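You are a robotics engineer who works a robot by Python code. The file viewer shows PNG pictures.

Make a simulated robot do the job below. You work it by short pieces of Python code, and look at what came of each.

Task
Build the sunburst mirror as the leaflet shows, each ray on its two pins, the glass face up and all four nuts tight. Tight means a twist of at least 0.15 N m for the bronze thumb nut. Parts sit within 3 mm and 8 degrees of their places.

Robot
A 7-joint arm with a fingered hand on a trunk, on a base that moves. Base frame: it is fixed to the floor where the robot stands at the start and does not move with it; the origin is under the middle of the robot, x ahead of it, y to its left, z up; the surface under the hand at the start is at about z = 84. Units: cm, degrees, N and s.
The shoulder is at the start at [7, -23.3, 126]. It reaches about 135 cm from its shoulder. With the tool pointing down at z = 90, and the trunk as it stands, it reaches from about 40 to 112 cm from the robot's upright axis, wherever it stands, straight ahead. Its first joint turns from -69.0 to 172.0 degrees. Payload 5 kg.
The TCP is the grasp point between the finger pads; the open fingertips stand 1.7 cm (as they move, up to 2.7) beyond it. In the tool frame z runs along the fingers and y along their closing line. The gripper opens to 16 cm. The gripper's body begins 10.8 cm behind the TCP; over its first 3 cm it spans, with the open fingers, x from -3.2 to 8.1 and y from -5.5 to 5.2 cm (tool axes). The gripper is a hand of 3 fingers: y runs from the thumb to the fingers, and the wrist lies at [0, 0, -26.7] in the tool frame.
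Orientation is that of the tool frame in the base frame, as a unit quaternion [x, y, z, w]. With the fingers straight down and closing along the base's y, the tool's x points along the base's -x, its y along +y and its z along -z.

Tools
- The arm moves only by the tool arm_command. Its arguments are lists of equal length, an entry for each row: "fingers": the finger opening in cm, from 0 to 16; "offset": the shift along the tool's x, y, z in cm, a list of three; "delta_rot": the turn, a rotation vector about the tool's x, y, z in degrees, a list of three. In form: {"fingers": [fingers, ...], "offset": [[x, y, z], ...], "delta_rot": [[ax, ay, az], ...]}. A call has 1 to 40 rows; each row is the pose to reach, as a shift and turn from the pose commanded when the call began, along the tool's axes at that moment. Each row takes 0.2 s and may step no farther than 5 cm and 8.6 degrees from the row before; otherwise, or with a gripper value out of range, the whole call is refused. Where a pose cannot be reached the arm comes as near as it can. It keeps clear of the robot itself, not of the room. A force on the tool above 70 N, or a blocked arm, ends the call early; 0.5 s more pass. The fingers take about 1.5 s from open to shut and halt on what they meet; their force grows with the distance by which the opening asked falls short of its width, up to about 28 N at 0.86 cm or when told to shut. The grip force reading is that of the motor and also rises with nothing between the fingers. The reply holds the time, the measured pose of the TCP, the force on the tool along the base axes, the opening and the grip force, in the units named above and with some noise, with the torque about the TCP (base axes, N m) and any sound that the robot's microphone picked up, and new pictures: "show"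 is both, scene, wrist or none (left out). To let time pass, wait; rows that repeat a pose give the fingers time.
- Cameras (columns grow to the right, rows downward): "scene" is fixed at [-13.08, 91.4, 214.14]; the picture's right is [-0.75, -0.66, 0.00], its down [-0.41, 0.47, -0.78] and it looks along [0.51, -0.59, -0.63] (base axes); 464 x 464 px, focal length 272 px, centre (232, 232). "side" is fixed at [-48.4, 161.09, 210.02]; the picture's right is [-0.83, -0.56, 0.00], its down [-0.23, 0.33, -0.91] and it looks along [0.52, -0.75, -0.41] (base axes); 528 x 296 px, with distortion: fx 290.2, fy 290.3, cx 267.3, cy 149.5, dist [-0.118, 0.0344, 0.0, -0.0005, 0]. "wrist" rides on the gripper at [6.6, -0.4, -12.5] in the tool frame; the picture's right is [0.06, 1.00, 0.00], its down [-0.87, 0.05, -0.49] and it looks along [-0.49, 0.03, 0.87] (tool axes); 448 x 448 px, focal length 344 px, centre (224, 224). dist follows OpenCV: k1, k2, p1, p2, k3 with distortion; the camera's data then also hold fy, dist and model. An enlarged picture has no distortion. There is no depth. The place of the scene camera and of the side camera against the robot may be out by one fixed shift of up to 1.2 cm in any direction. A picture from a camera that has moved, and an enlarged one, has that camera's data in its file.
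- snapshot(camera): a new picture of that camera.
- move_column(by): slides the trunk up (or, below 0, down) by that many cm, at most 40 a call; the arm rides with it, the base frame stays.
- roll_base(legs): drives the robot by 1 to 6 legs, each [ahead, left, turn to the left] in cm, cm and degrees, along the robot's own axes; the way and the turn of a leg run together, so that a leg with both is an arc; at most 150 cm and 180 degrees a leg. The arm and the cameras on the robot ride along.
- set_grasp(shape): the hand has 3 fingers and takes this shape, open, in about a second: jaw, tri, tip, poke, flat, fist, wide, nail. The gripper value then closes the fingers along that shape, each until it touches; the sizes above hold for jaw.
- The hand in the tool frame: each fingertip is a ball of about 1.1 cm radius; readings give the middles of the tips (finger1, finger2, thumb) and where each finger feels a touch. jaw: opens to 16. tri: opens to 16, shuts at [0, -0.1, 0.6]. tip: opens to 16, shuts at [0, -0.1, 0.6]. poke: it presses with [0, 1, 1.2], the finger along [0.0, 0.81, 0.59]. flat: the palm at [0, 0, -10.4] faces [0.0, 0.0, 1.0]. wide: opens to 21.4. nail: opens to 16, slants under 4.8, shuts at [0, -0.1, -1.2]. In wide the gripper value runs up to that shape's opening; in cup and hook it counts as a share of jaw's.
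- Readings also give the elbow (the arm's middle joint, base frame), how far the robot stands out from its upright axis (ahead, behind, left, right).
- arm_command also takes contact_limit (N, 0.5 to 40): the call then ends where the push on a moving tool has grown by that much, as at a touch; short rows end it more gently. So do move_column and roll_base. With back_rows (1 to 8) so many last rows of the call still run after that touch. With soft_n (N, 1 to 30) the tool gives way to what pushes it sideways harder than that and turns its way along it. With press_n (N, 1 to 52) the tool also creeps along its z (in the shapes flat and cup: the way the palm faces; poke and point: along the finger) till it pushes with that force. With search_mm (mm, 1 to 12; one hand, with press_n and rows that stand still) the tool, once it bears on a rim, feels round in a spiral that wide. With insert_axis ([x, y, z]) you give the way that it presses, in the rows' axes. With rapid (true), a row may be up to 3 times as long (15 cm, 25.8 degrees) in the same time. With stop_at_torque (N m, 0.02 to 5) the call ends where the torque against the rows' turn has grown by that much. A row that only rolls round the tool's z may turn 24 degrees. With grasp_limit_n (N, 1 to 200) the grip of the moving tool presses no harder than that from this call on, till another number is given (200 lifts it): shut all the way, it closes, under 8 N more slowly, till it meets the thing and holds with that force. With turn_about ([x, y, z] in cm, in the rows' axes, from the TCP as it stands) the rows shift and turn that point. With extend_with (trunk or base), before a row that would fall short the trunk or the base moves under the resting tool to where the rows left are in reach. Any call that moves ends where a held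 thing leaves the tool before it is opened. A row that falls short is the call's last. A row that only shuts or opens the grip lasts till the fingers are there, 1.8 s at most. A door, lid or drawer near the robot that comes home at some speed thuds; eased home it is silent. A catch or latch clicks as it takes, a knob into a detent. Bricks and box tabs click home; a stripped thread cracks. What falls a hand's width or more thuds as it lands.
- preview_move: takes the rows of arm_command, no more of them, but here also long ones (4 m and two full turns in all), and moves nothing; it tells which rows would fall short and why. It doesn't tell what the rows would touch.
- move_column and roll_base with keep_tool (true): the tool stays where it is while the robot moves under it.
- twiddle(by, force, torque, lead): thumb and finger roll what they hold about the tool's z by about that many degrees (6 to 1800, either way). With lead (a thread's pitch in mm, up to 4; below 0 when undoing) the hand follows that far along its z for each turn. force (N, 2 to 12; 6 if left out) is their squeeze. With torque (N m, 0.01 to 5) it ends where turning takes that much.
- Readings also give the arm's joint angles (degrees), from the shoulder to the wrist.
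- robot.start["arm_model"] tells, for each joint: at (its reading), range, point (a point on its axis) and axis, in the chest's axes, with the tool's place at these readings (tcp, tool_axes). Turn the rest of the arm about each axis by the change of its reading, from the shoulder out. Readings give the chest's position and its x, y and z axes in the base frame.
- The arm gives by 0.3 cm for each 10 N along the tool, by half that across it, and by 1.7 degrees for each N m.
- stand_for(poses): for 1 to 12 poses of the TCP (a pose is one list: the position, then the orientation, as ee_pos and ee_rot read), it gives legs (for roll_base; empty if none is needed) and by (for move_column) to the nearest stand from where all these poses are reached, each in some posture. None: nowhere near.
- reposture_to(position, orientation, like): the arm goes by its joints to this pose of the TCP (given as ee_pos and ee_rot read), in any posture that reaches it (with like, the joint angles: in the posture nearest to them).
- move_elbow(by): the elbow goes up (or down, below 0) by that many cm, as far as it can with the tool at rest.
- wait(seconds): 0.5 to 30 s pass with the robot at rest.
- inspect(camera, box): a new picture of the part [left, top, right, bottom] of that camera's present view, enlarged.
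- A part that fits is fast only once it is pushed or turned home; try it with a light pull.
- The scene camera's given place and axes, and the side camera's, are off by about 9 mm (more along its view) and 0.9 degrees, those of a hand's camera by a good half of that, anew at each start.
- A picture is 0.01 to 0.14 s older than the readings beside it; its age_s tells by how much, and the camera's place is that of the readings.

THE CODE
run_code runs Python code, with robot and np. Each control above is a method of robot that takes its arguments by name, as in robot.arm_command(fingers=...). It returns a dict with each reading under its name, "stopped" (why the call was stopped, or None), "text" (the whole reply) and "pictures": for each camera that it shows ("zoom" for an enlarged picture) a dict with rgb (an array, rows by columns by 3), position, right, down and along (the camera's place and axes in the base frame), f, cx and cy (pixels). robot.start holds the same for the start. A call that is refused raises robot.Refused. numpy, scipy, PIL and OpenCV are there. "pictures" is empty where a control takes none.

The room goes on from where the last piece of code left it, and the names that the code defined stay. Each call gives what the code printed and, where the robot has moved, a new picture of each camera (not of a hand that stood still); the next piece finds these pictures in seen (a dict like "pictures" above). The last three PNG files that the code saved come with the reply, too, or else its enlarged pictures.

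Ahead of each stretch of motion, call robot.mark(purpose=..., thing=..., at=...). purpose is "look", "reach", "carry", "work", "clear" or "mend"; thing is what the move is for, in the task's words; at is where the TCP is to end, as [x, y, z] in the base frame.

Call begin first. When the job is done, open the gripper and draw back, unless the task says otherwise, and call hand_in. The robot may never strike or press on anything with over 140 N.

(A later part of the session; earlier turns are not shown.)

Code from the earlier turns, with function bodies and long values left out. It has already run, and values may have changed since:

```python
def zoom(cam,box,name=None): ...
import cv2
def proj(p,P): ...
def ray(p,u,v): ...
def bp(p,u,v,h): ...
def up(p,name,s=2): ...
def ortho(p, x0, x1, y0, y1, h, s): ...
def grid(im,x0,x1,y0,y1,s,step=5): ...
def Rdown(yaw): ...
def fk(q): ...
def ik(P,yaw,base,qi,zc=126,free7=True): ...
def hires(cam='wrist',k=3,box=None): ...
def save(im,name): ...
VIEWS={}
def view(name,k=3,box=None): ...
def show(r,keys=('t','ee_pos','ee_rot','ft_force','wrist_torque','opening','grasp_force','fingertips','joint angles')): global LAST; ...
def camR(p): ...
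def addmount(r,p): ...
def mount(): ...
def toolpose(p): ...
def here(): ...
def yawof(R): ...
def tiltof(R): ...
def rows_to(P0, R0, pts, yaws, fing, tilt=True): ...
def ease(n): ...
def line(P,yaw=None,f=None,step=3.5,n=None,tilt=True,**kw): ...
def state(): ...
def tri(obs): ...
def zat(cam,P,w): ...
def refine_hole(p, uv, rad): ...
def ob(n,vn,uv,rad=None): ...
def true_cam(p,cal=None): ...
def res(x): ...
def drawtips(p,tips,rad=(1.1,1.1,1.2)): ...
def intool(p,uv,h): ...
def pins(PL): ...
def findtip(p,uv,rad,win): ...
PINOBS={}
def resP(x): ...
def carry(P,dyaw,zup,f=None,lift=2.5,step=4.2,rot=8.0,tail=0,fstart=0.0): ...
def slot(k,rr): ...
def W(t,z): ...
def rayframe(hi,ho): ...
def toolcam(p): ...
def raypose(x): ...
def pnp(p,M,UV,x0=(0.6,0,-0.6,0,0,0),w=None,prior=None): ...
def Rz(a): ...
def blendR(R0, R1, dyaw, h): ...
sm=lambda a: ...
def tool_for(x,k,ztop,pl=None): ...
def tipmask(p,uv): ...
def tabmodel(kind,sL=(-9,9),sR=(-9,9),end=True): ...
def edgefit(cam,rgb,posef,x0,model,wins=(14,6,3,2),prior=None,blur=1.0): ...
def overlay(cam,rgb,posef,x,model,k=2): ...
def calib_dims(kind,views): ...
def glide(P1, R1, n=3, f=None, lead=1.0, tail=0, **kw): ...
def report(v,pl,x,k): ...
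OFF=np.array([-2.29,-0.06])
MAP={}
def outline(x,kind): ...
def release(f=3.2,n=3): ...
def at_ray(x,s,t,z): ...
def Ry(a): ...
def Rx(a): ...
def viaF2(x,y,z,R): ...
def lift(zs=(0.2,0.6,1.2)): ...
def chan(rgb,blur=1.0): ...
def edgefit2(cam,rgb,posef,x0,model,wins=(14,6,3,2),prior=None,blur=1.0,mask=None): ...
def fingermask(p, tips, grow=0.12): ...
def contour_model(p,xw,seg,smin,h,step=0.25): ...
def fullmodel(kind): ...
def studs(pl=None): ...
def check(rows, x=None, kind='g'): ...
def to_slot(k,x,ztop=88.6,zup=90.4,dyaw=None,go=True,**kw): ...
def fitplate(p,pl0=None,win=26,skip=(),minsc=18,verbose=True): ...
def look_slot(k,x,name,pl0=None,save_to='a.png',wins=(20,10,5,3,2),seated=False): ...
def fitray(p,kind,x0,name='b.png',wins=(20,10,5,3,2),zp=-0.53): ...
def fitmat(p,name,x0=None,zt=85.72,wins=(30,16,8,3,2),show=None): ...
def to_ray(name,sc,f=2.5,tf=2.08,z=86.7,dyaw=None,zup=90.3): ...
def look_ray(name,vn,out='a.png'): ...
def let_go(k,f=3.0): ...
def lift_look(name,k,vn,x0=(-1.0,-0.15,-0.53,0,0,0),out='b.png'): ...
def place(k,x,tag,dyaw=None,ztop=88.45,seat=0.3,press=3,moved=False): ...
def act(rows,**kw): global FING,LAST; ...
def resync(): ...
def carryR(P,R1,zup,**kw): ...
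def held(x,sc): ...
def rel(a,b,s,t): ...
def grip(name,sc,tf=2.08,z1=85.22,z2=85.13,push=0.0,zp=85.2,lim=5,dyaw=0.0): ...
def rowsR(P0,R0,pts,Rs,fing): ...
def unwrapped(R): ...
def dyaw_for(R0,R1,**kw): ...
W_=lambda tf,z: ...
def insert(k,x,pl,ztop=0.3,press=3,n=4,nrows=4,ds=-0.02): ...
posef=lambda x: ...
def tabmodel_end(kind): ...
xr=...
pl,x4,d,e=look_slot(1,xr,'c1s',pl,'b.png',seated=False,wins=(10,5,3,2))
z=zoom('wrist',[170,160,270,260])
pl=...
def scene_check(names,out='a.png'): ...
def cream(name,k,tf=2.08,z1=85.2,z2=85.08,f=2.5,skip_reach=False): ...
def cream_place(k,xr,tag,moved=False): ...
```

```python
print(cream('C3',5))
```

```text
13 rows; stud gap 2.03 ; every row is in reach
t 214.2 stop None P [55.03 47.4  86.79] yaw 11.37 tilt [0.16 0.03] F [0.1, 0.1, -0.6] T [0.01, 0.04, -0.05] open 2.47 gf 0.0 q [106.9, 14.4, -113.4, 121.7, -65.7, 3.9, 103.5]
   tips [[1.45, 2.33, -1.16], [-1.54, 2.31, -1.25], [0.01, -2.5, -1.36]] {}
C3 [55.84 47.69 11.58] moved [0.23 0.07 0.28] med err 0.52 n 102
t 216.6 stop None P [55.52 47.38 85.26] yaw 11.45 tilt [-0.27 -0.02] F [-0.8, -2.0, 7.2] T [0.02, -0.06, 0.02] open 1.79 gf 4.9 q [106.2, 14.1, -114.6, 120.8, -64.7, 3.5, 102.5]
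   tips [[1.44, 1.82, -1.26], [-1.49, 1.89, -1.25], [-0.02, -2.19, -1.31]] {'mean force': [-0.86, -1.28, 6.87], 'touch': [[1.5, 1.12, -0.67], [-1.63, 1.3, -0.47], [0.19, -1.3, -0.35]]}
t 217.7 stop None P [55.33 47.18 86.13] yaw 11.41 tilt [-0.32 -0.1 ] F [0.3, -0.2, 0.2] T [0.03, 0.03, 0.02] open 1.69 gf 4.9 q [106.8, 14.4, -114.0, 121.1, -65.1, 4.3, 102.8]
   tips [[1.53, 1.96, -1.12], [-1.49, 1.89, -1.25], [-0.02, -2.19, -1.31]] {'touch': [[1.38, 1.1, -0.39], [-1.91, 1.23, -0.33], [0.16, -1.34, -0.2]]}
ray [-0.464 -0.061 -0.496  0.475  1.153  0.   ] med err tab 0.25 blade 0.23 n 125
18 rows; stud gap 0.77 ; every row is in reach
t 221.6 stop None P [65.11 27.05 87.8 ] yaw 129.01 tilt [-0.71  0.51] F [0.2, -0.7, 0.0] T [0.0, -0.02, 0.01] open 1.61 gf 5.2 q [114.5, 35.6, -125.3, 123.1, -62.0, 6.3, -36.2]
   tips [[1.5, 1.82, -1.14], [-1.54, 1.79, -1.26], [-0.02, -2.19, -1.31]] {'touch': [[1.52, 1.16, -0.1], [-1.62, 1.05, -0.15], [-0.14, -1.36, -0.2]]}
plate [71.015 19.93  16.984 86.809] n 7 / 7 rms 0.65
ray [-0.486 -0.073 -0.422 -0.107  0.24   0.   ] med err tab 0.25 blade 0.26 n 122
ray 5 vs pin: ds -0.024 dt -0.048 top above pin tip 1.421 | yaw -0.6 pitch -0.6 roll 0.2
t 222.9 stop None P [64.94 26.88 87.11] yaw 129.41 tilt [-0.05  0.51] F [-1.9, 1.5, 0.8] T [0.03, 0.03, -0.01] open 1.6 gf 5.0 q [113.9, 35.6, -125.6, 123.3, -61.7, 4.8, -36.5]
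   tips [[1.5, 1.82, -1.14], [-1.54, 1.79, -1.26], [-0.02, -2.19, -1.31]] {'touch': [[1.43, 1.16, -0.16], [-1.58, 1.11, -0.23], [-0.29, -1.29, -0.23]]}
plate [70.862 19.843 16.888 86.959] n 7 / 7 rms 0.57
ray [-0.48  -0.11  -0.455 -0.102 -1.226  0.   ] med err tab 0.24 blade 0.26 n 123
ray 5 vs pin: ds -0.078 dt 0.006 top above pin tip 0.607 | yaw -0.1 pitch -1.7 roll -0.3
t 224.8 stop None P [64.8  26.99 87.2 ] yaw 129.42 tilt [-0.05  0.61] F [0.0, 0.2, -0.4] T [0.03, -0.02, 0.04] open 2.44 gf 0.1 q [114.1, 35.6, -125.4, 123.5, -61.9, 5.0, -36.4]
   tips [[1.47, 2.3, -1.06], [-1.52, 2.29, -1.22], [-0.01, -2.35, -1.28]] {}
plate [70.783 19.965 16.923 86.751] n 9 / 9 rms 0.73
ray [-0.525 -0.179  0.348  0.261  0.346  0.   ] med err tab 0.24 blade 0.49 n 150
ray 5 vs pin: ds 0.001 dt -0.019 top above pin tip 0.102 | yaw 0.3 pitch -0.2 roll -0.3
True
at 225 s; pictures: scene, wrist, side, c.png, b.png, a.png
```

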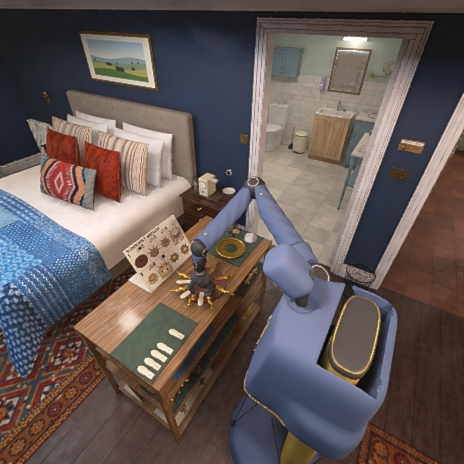

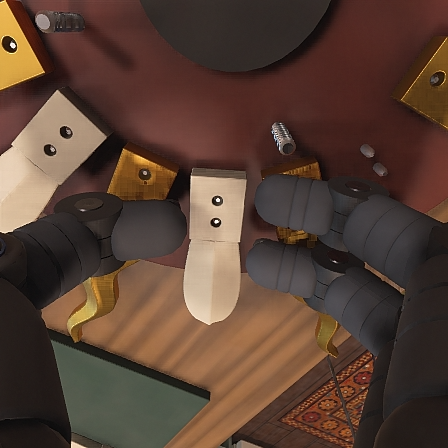

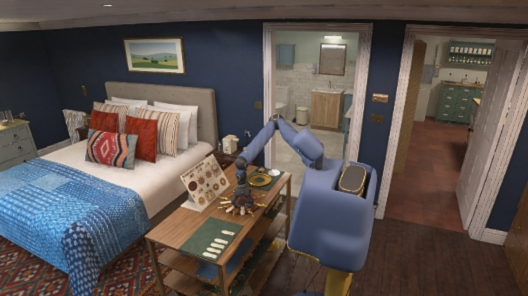

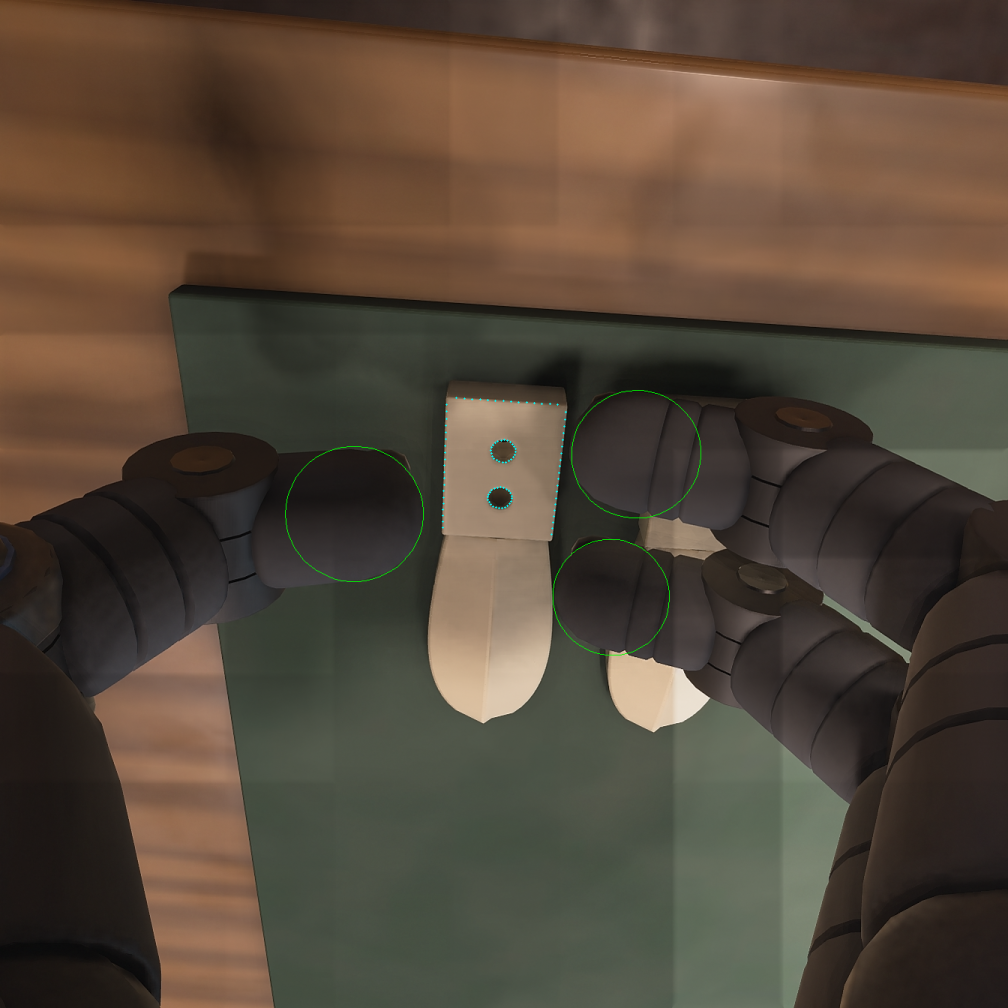

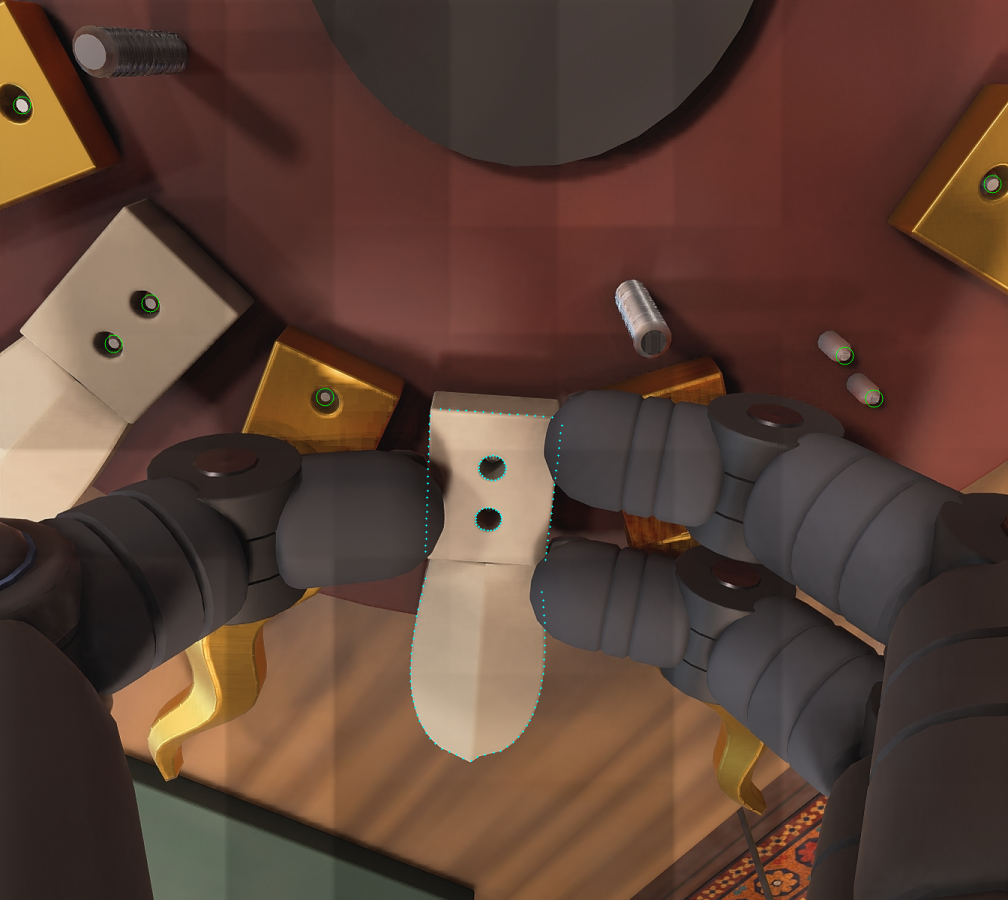

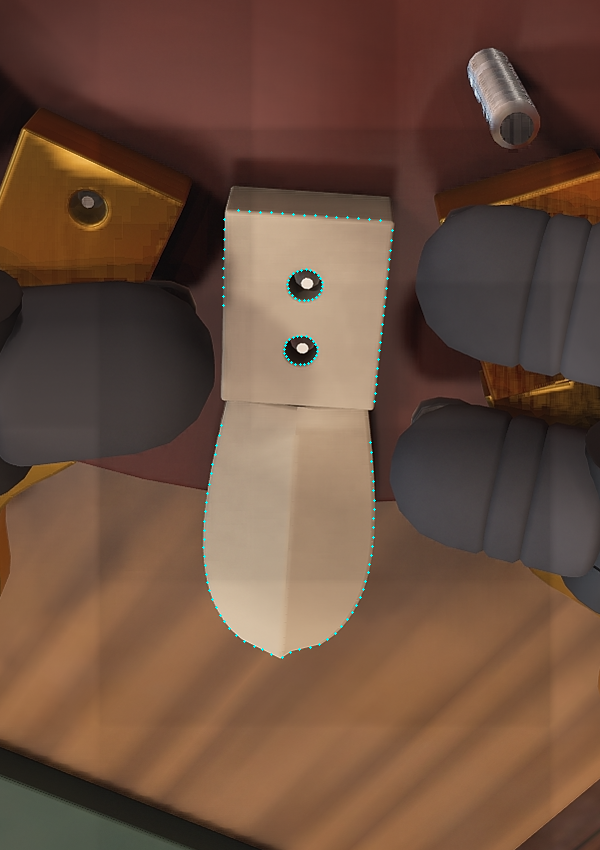

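```python
import inspect as _i
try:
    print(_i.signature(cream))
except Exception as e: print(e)
print(MAP)
print(cream('C4',7))
```

```text
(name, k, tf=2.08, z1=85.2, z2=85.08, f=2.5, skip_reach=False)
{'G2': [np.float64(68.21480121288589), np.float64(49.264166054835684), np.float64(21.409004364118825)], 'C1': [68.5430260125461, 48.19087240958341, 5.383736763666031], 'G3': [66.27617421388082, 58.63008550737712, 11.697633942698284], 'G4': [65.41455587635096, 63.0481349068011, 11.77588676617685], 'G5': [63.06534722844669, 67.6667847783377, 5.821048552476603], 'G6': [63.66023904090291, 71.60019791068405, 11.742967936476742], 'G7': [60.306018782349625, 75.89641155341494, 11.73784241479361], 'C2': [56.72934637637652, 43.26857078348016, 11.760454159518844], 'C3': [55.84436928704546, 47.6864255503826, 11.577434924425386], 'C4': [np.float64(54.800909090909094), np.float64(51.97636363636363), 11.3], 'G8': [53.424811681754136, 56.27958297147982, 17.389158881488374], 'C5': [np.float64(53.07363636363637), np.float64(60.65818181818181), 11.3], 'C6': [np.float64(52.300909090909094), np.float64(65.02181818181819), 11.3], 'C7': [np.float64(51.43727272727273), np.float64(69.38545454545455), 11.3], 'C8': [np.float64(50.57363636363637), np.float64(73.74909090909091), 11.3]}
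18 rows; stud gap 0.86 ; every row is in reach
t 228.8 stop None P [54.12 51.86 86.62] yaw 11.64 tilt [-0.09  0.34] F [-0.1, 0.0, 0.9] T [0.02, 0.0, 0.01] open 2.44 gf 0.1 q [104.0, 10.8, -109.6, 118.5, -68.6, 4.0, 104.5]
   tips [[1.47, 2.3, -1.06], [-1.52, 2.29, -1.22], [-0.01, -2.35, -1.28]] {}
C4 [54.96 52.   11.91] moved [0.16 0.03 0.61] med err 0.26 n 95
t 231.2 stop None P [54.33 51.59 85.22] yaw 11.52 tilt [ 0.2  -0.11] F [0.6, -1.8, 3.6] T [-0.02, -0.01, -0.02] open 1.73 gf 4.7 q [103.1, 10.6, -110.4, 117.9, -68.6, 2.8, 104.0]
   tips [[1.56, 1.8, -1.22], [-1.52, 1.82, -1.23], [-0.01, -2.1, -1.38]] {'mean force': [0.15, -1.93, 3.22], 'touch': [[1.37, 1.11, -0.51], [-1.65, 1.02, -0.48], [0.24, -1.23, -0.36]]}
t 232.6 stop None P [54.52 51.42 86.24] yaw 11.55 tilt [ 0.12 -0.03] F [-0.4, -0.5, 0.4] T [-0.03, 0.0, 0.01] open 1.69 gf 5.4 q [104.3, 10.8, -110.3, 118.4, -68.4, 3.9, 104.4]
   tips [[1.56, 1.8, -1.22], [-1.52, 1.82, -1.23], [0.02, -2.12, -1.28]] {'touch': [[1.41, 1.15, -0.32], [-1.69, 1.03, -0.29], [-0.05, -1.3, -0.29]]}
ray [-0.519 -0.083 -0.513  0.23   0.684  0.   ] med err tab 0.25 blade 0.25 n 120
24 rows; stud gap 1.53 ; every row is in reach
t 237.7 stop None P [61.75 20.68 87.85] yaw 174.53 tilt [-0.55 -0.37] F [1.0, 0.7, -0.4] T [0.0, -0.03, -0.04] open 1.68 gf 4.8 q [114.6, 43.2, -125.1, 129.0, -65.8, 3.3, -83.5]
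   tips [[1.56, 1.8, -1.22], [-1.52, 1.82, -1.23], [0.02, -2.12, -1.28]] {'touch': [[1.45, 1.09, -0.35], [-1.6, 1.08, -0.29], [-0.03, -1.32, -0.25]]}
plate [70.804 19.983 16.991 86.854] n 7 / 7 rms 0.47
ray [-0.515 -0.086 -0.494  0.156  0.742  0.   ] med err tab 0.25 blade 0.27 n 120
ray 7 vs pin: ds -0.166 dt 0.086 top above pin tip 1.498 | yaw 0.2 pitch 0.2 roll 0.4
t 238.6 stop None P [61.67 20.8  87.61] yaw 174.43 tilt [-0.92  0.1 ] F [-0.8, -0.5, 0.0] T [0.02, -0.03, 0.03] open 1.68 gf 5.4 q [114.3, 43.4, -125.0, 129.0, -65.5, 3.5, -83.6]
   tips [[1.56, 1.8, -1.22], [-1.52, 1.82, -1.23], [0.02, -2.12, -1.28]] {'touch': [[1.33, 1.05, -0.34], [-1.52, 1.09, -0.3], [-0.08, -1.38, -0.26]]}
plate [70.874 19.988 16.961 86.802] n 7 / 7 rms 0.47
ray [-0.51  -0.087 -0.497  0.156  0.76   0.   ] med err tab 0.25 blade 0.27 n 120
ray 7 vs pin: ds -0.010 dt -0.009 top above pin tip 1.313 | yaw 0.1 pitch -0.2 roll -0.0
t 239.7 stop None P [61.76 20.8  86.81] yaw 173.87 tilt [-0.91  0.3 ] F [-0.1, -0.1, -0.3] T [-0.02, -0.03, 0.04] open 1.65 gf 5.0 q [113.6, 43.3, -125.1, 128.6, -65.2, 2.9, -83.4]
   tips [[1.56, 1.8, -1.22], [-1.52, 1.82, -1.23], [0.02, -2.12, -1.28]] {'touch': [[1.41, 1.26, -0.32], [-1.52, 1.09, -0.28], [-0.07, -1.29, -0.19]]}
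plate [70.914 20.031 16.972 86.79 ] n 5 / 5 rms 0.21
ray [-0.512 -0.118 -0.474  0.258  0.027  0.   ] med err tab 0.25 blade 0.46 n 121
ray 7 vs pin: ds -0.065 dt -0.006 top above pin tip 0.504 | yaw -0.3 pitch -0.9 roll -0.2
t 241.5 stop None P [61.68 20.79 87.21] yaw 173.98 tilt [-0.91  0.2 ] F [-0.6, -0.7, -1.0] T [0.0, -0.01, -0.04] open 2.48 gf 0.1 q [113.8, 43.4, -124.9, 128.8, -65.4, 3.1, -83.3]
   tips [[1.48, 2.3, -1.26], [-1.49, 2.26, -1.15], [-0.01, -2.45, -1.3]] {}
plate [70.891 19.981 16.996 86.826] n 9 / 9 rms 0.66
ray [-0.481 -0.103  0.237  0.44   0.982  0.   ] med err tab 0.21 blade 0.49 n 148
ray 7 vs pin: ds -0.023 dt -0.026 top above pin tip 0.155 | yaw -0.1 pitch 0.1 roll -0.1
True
at 242 s; pictures: scene, wrist, side, c.png, b.png, a.png
```

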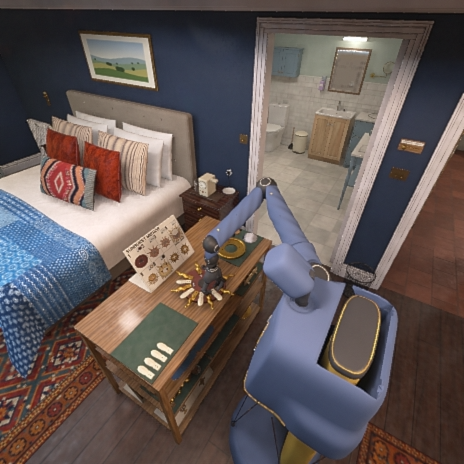

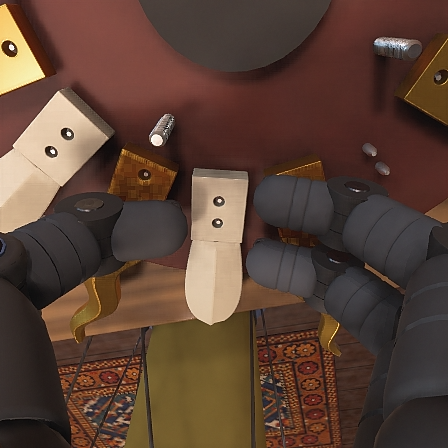

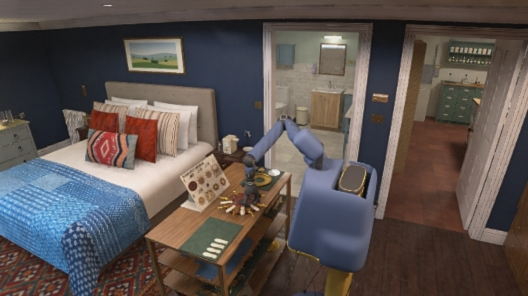

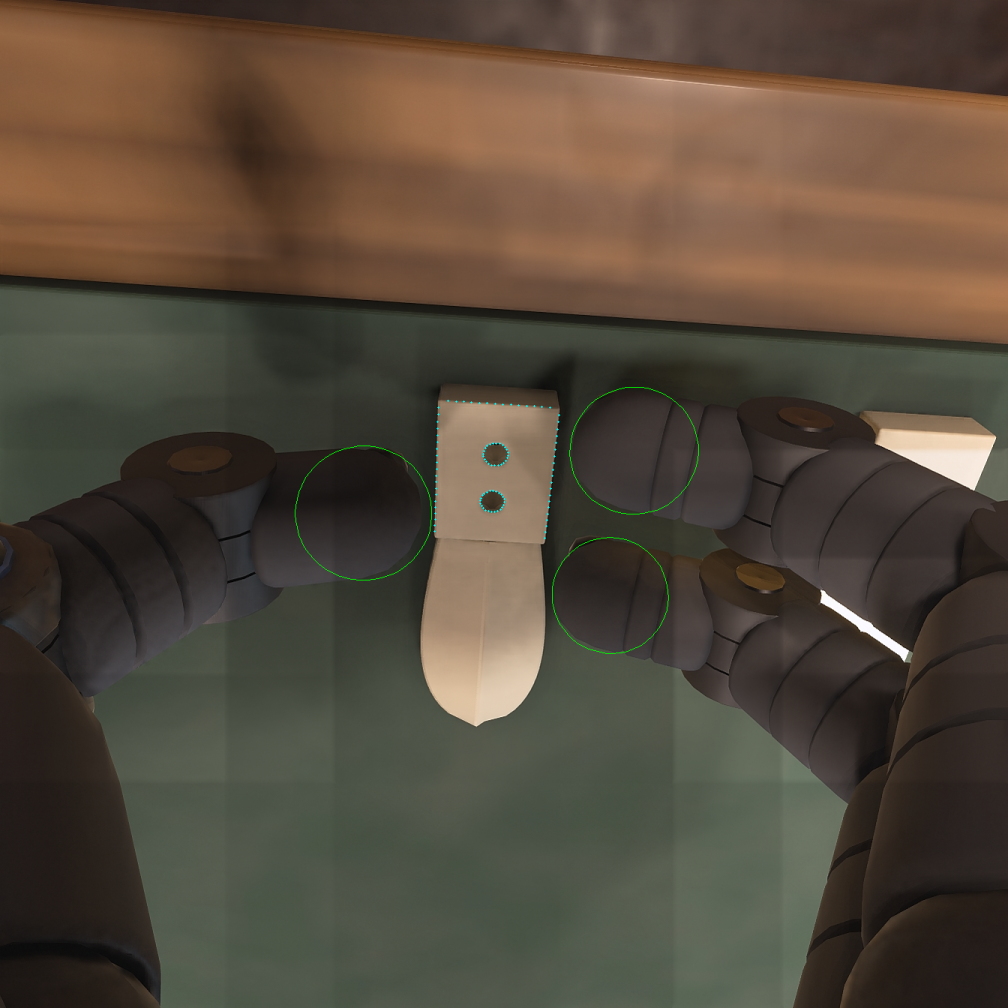

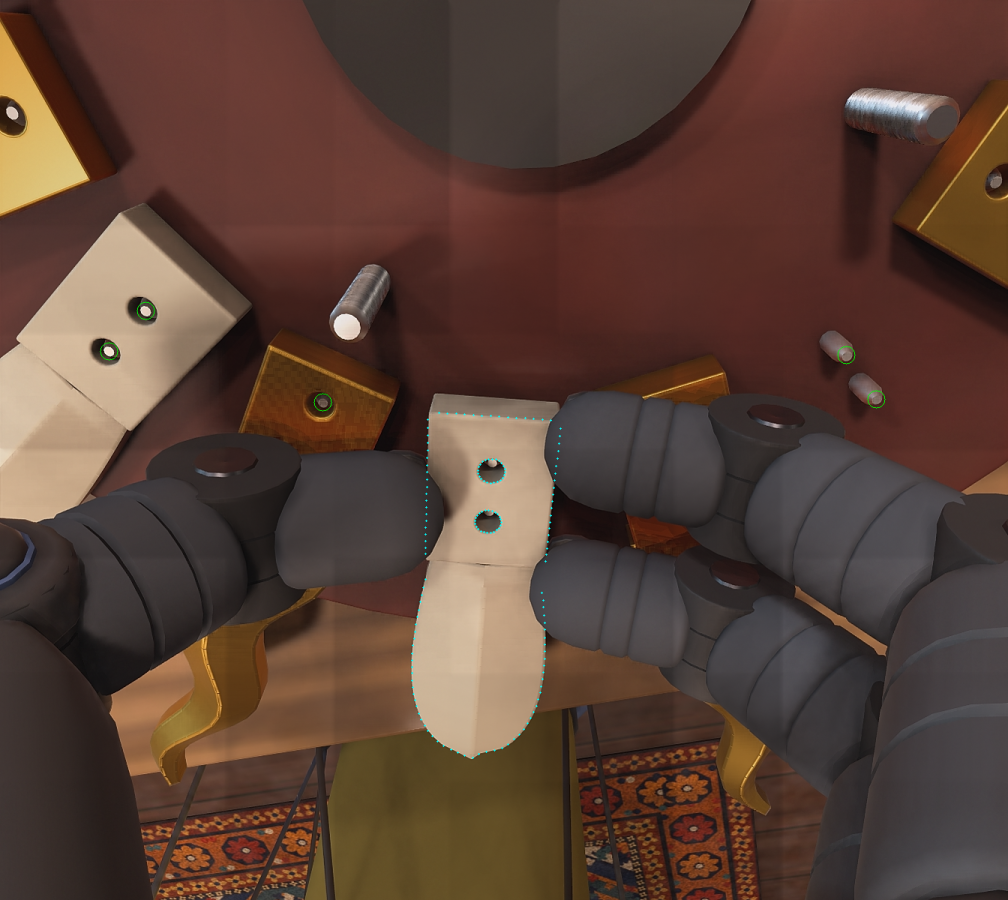

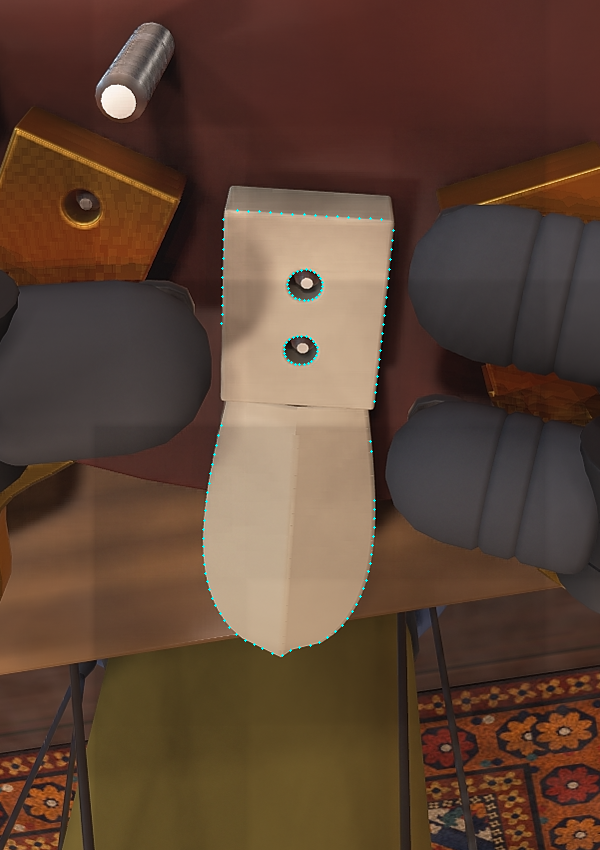

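```python
print(cream('C5',9))
```

```text
24 rows; stud gap 2.15 ; every row is in reach
t 246.6 stop None P [52.43 60.57 86.71] yaw 11.21 tilt [ 0.  -0.1] F [-0.5, 0.3, -0.3] T [0.02, 0.02, 0.01] open 2.48 gf 0.1 q [103.7, 1.8, -108.0, 111.0, -69.1, 6.6, 107.1]
   tips [[1.48, 2.3, -1.26], [-1.49, 2.26, -1.15], [-0.01, -2.45, -1.3]] {}
C5 [53.26 60.65 11.67] moved [ 0.18 -0.    0.37] med err 0.43 n 102
t 248.8 stop None P [52.84 60.26 85.14] yaw 11.72 tilt [0.29 0.29] F [-1.6, -0.4, 5.1] T [0.08, 0.0, -0.03] open 1.83 gf 4.9 q [102.6, 2.0, -108.8, 110.9, -68.5, 4.9, 106.1]
   tips [[1.5, 1.91, -1.2], [-1.51, 1.86, -1.2], [-0.01, -2.09, -1.43]] {'mean force': [-1.21, -0.2, 4.85], 'touch': [[1.49, 2.13, -0.62], [-1.43, 1.26, -0.59], [0.16, -1.29, -0.49]]}
t 249.8 stop None P [52.71 60.17 86.17] yaw 11.74 tilt [0.26 0.27] F [0.4, 0.3, 0.0] T [0.02, -0.01, 0.01] open 1.62 gf 5.4 q [103.3, 2.3, -108.2, 111.3, -69.0, 5.6, 106.3]
   tips [[1.54, 1.86, -1.2], [-1.47, 1.79, -1.19], [0.05, -2.16, -1.3]] {'touch': [[1.34, 1.08, -0.25], [-1.5, 1.14, -0.18], [-0.15, -1.25, -0.17]]}
ray [-0.505 -0.066 -0.452  0.19   1.169  0.   ] med err tab 0.25 blade 0.27 n 121
29 rows; stud gap 0.91 ; every row is in reach
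t 256.0 stop None P [63.98 13.93 88.03] yaw -140.80 tilt [-1.07 -0.83] F [0.0, 0.9, 0.4] T [0.01, 0.02, 0.01] open 1.64 gf 5.0 q [117.2, 49.5, -128.5, 126.9, -67.2, 4.5, -136.9]
   tips [[1.54, 1.86, -1.2], [-1.47, 1.79, -1.19], [0.05, -2.16, -1.3]] {'touch': [[1.28, 1.2, -0.23], [-1.12, 1.11, -0.17], [0.04, -1.3, -0.26]]}
plate [70.82  19.911 16.93  86.898] n 7 / 7 rms 0.51
ray [-0.507 -0.09  -0.43   0.318  1.031  0.   ] med err tab 0.26 blade 0.25 n 121
ray 9 vs pin: ds -0.181 dt 0.183 top above pin tip 1.576 | yaw 0.1 pitch -0.3 roll -0.0
t 256.9 stop None P [63.87 14.06 87.51] yaw -140.82 tilt [-0.58 -0.38] F [1.3, 0.3, 0.4] T [-0.01, 0.02, 0.0] open 1.64 gf 5.2 q [116.8, 49.9, -128.5, 127.5, -66.8, 3.6, -136.7]
   tips [[1.54, 1.86, -1.2], [-1.47, 1.79, -1.19], [0.05, -2.16, -1.3]] {'touch': [[1.29, 1.14, -0.16], [-1.22, 1.16, -0.23], [-0.03, -1.32, -0.23]]}
plate [71.022 20.038 16.97  86.795] n 7 / 7 rms 0.40
ray [-0.516 -0.088 -0.407  0.327  0.938  0.   ] med err tab 0.23 blade 0.25 n 121
ray 9 vs pin: ds 0.071 dt -0.020 top above pin tip 1.132 | yaw 0.0 pitch 0.3 roll -0.1
t 258.2 stop None P [63.84 14.05 87.01] yaw -140.84 tilt [-0.74 -0.36] F [-0.4, 0.0, -0.4] T [0.03, -0.01, 0.0] open 1.61 gf 5.0 q [116.2, 49.8, -128.6, 127.1, -66.5, 3.1, -136.9]
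   tips [[1.52, 1.8, -1.1], [-1.47, 1.79, -1.19], [0.05, -2.16, -1.3]] {'touch': [[1.29, 1.1, -0.13], [-1.29, 1.14, -0.23], [-0.03, -1.29, -0.14]]}
plate [70.879 20.013 16.949 86.875] n 7 / 7 rms 0.52
ray [-0.485 -0.079 -0.44   0.193  0.171  0.   ] med err tab 0.25 blade 0.33 n 121
ray 9 vs pin: ds -0.056 dt 0.054 top above pin tip 0.579 | yaw -0.1 pitch -0.6 roll -0.2
t 259.9 stop None P [63.78 14.03 87.33] yaw -140.86 tilt [-0.68 -0.33] F [-0.7, 0.5, -0.5] T [0.0, 0.02, 0.02] open 2.31 gf 0.1 q [116.5, 49.9, -128.5, 127.3, -66.8, 3.4, -136.8]
   tips [[1.54, 2.33, -1.15], [-1.54, 2.29, -1.15], [0.02, -2.48, -1.34]] {}
plate [70.868 19.987 16.947 86.856] n 9 / 9 rms 0.81
ray [-0.515 -0.081  0.33  -0.605  0.881  0.   ] med err tab 0.24 blade 0.47 n 156
ray 9 vs pin: ds 0.020 dt 0.016 top above pin tip 0.150 | yaw -0.9 pitch 0.1 roll -0.2
True
at 260 s; pictures: scene, wrist, side, c.png, b.png, a.png
```

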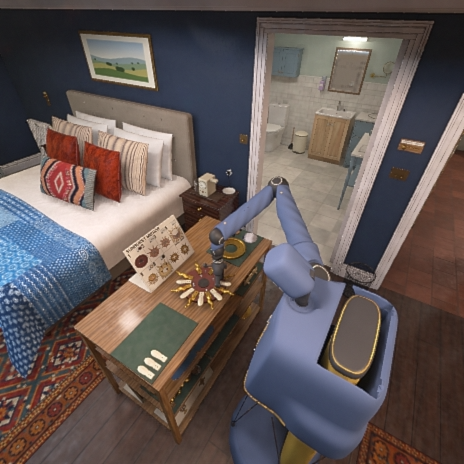

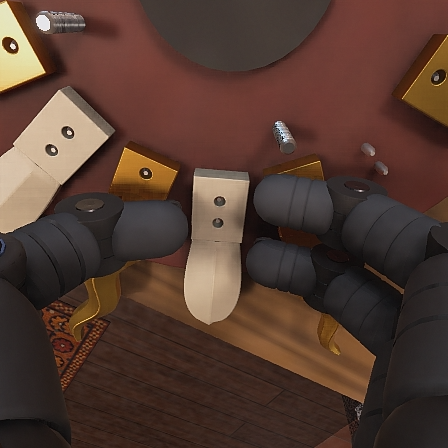

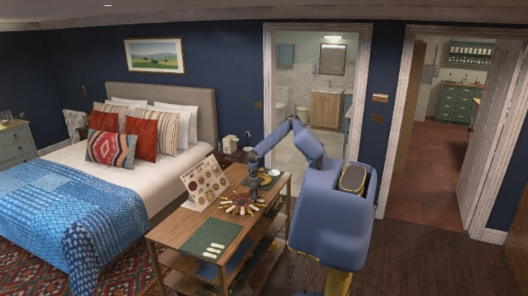

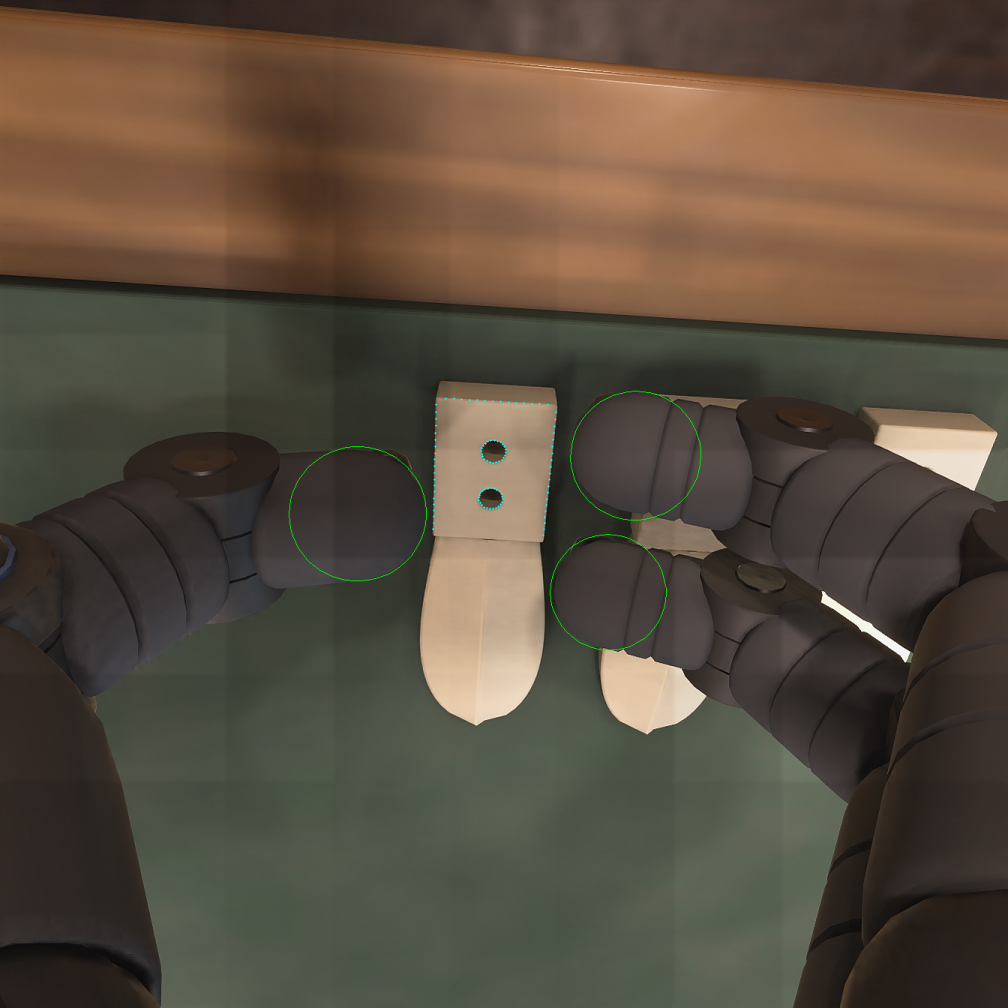

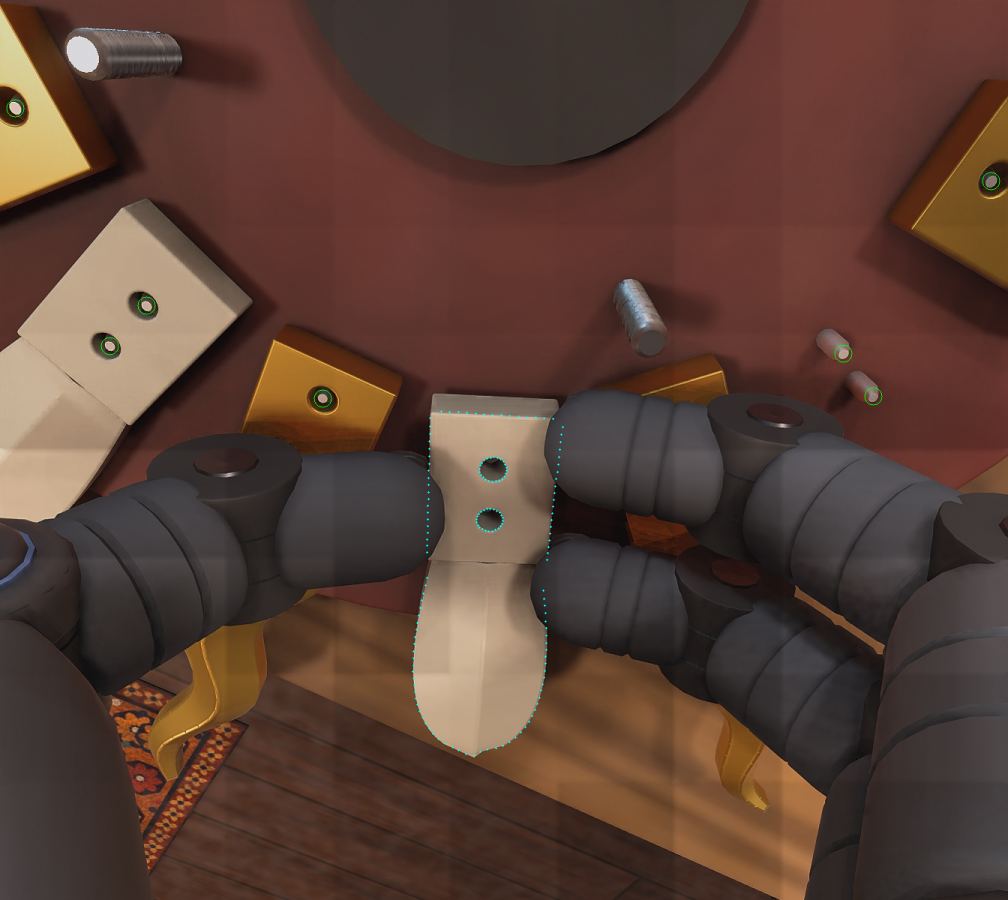

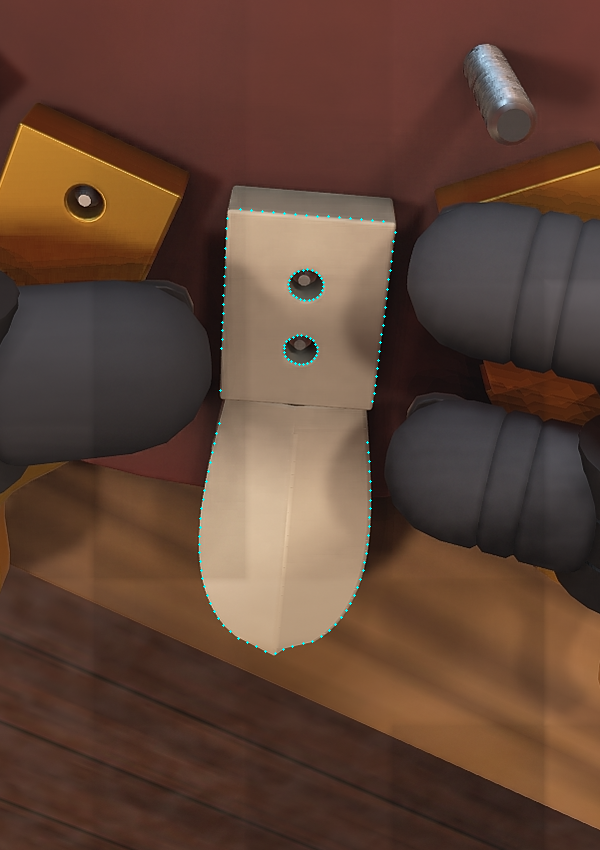

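```python
print(cream('C6',11))
```

```text
29 rows; stud gap 0.76 ; every row is in reach
t 265.9 stop None P [51.52 64.76 86.6 ] yaw 11.25 tilt [-0.26 -0.44] F [0.1, -0.2, -1.2] T [0.0, 0.01, -0.01] open 2.32 gf 0.1 q [103.9, -2.9, -108.3, 106.7, -68.4, 8.1, 107.5]
   tips [[1.54, 2.33, -1.15], [-1.54, 2.29, -1.15], [0.02, -2.48, -1.34]] {}
C6 [52.34 64.85 11.78] moved [ 0.03 -0.17  0.48] med err 0.32 n 102
t 268.3 stop None P [51.95 64.71 85.31] yaw 11.79 tilt [0.48 0.33] F [0.5, 0.4, 4.5] T [0.01, 0.05, 0.02] open 1.86 gf 4.9 q [102.9, -2.5, -109.1, 107.0, -67.6, 6.0, 106.9]
   tips [[1.54, 1.9, -1.2], [-1.53, 1.91, -1.18], [-0.06, -2.08, -1.42]] {'mean force': [1.32, 1.17, 5.13], 'touch': [[1.48, 1.5, -0.52], [-1.65, 1.37, -0.47], [0.19, -1.2, -0.39]]}
t 269.4 stop None P [51.88 64.62 86.12] yaw 11.80 tilt [0.44 0.3 ] F [0.4, 0.3, -0.2] T [0.01, 0.0, -0.03] open 1.79 gf 5.7 q [103.5, -2.3, -108.4, 107.2, -68.1, 6.6, 107.0]
   tips [[1.54, 1.9, -1.2], [-1.53, 1.91, -1.18], [0.01, -2.09, -1.35]] {'touch': [[1.27, 1.2, -0.39], [-1.77, 1.14, -0.21], [0.17, -1.17, -0.25]]}
ray [-0.531 -0.024 -0.507  0.501  0.438  0.   ] med err tab 0.25 blade 0.26 n 122
19 rows; stud gap 0.77 ; every row is in reach
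t 273.6 stop None P [70.11 10.82 87.89] yaw -95.62 tilt [-0.25 -0.57] F [0.7, 0.0, -0.8] T [0.03, 0.01, 0.02] open 1.78 gf 5.1 q [111.6, 53.5, -121.1, 119.0, -72.9, 4.4, 168.3]
   tips [[1.54, 1.9, -1.2], [-1.53, 1.91, -1.18], [-0.03, -1.99, -1.29]] {'touch': [[1.36, 1.2, -0.3], [-1.95, 1.16, -0.33], [-0.05, -1.24, -0.3]]}
plate [70.767 20.037 16.976 86.881] n 7 / 7 rms 0.58
ray [-0.536 -0.005 -0.519  0.412  0.449  0.   ] med err tab 0.25 blade 0.25 n 121
ray 11 vs pin: ds 0.010 dt 0.225 top above pin tip 1.532 | yaw 0.3 pitch -0.1 roll -0.2
t 275.0 stop None P [70.12 10.72 87.58] yaw -96.18 tilt [-0.11 -0.49] F [-0.5, -0.1, 0.3] T [0.0, 0.0, -0.01] open 1.78 gf 5.4 q [111.3, 53.6, -121.0, 119.1, -72.8, 4.1, 168.8]
   tips [[1.54, 1.9, -1.2], [-1.53, 1.91, -1.18], [-0.03, -1.99, -1.29]] {'touch': [[1.33, 1.22, -0.28], [-1.75, 1.26, -0.32], [-0.07, -1.25, -0.31]]}
plate [70.957 19.899 16.859 86.857] n 7 / 7 rms 0.56
ray [-0.539 -0.003 -0.516  0.402  0.458  0.   ] med err tab 0.24 blade 0.27 n 121
ray 11 vs pin: ds -0.006 dt 0.061 top above pin tip 1.243 | yaw -0.1 pitch -0.0 roll -0.1
t 276.2 stop None P [69.8  10.87 86.83] yaw -96.05 tilt [ 0.06 -0.15] F [-0.5, -0.6, -0.7] T [0.02, 0.04, -0.01] open 1.78 gf 4.2 q [110.6, 53.9, -121.0, 119.3, -72.1, 3.2, 168.8]
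   tips [[1.54, 1.9, -1.2], [-1.53, 1.91, -1.18], [-0.03, -1.99, -1.29]] {'touch': [[1.32, 1.24, -0.32], [-1.88, 1.21, -0.35], [0.02, -1.23, -0.27]]}
plate [70.704 20.005 16.997 86.818] n 6 / 6 rms 0.68
ray [-0.536 -0.003 -0.515  0.393  0.409  0.   ] med err tab 0.25 blade 0.26 n 121
ray 11 vs pin: ds -0.045 dt -0.032 top above pin tip 0.528 | yaw -0.2 pitch 0.3 roll 0.1
t 278.1 stop None P [69.92 10.82 87.36] yaw -96.14 tilt [ 0.17 -0.13] F [0.8, -1.4, 0.3] T [0.01, -0.01, -0.01] open 2.44 gf 0.1 q [110.9, 54.0, -120.8, 119.3, -72.4, 3.6, 168.8]
   tips [[1.45, 2.3, -1.26], [-1.52, 2.29, -1.19], [0.02, -2.46, -1.31]] {}
plate [70.823 19.939 16.89  86.939] n 9 / 9 rms 0.69
ray [-0.593 -0.019  0.275  0.646  0.16   0.   ] med err tab 0.25 blade 0.45 n 155
ray 11 vs pin: ds 0.003 dt -0.034 top above pin tip 0.152 | yaw 0.1 pitch 0.1 roll 0.2
True
at 278 s; pictures: scene, wrist, side, c.png, b.png, a.png
```

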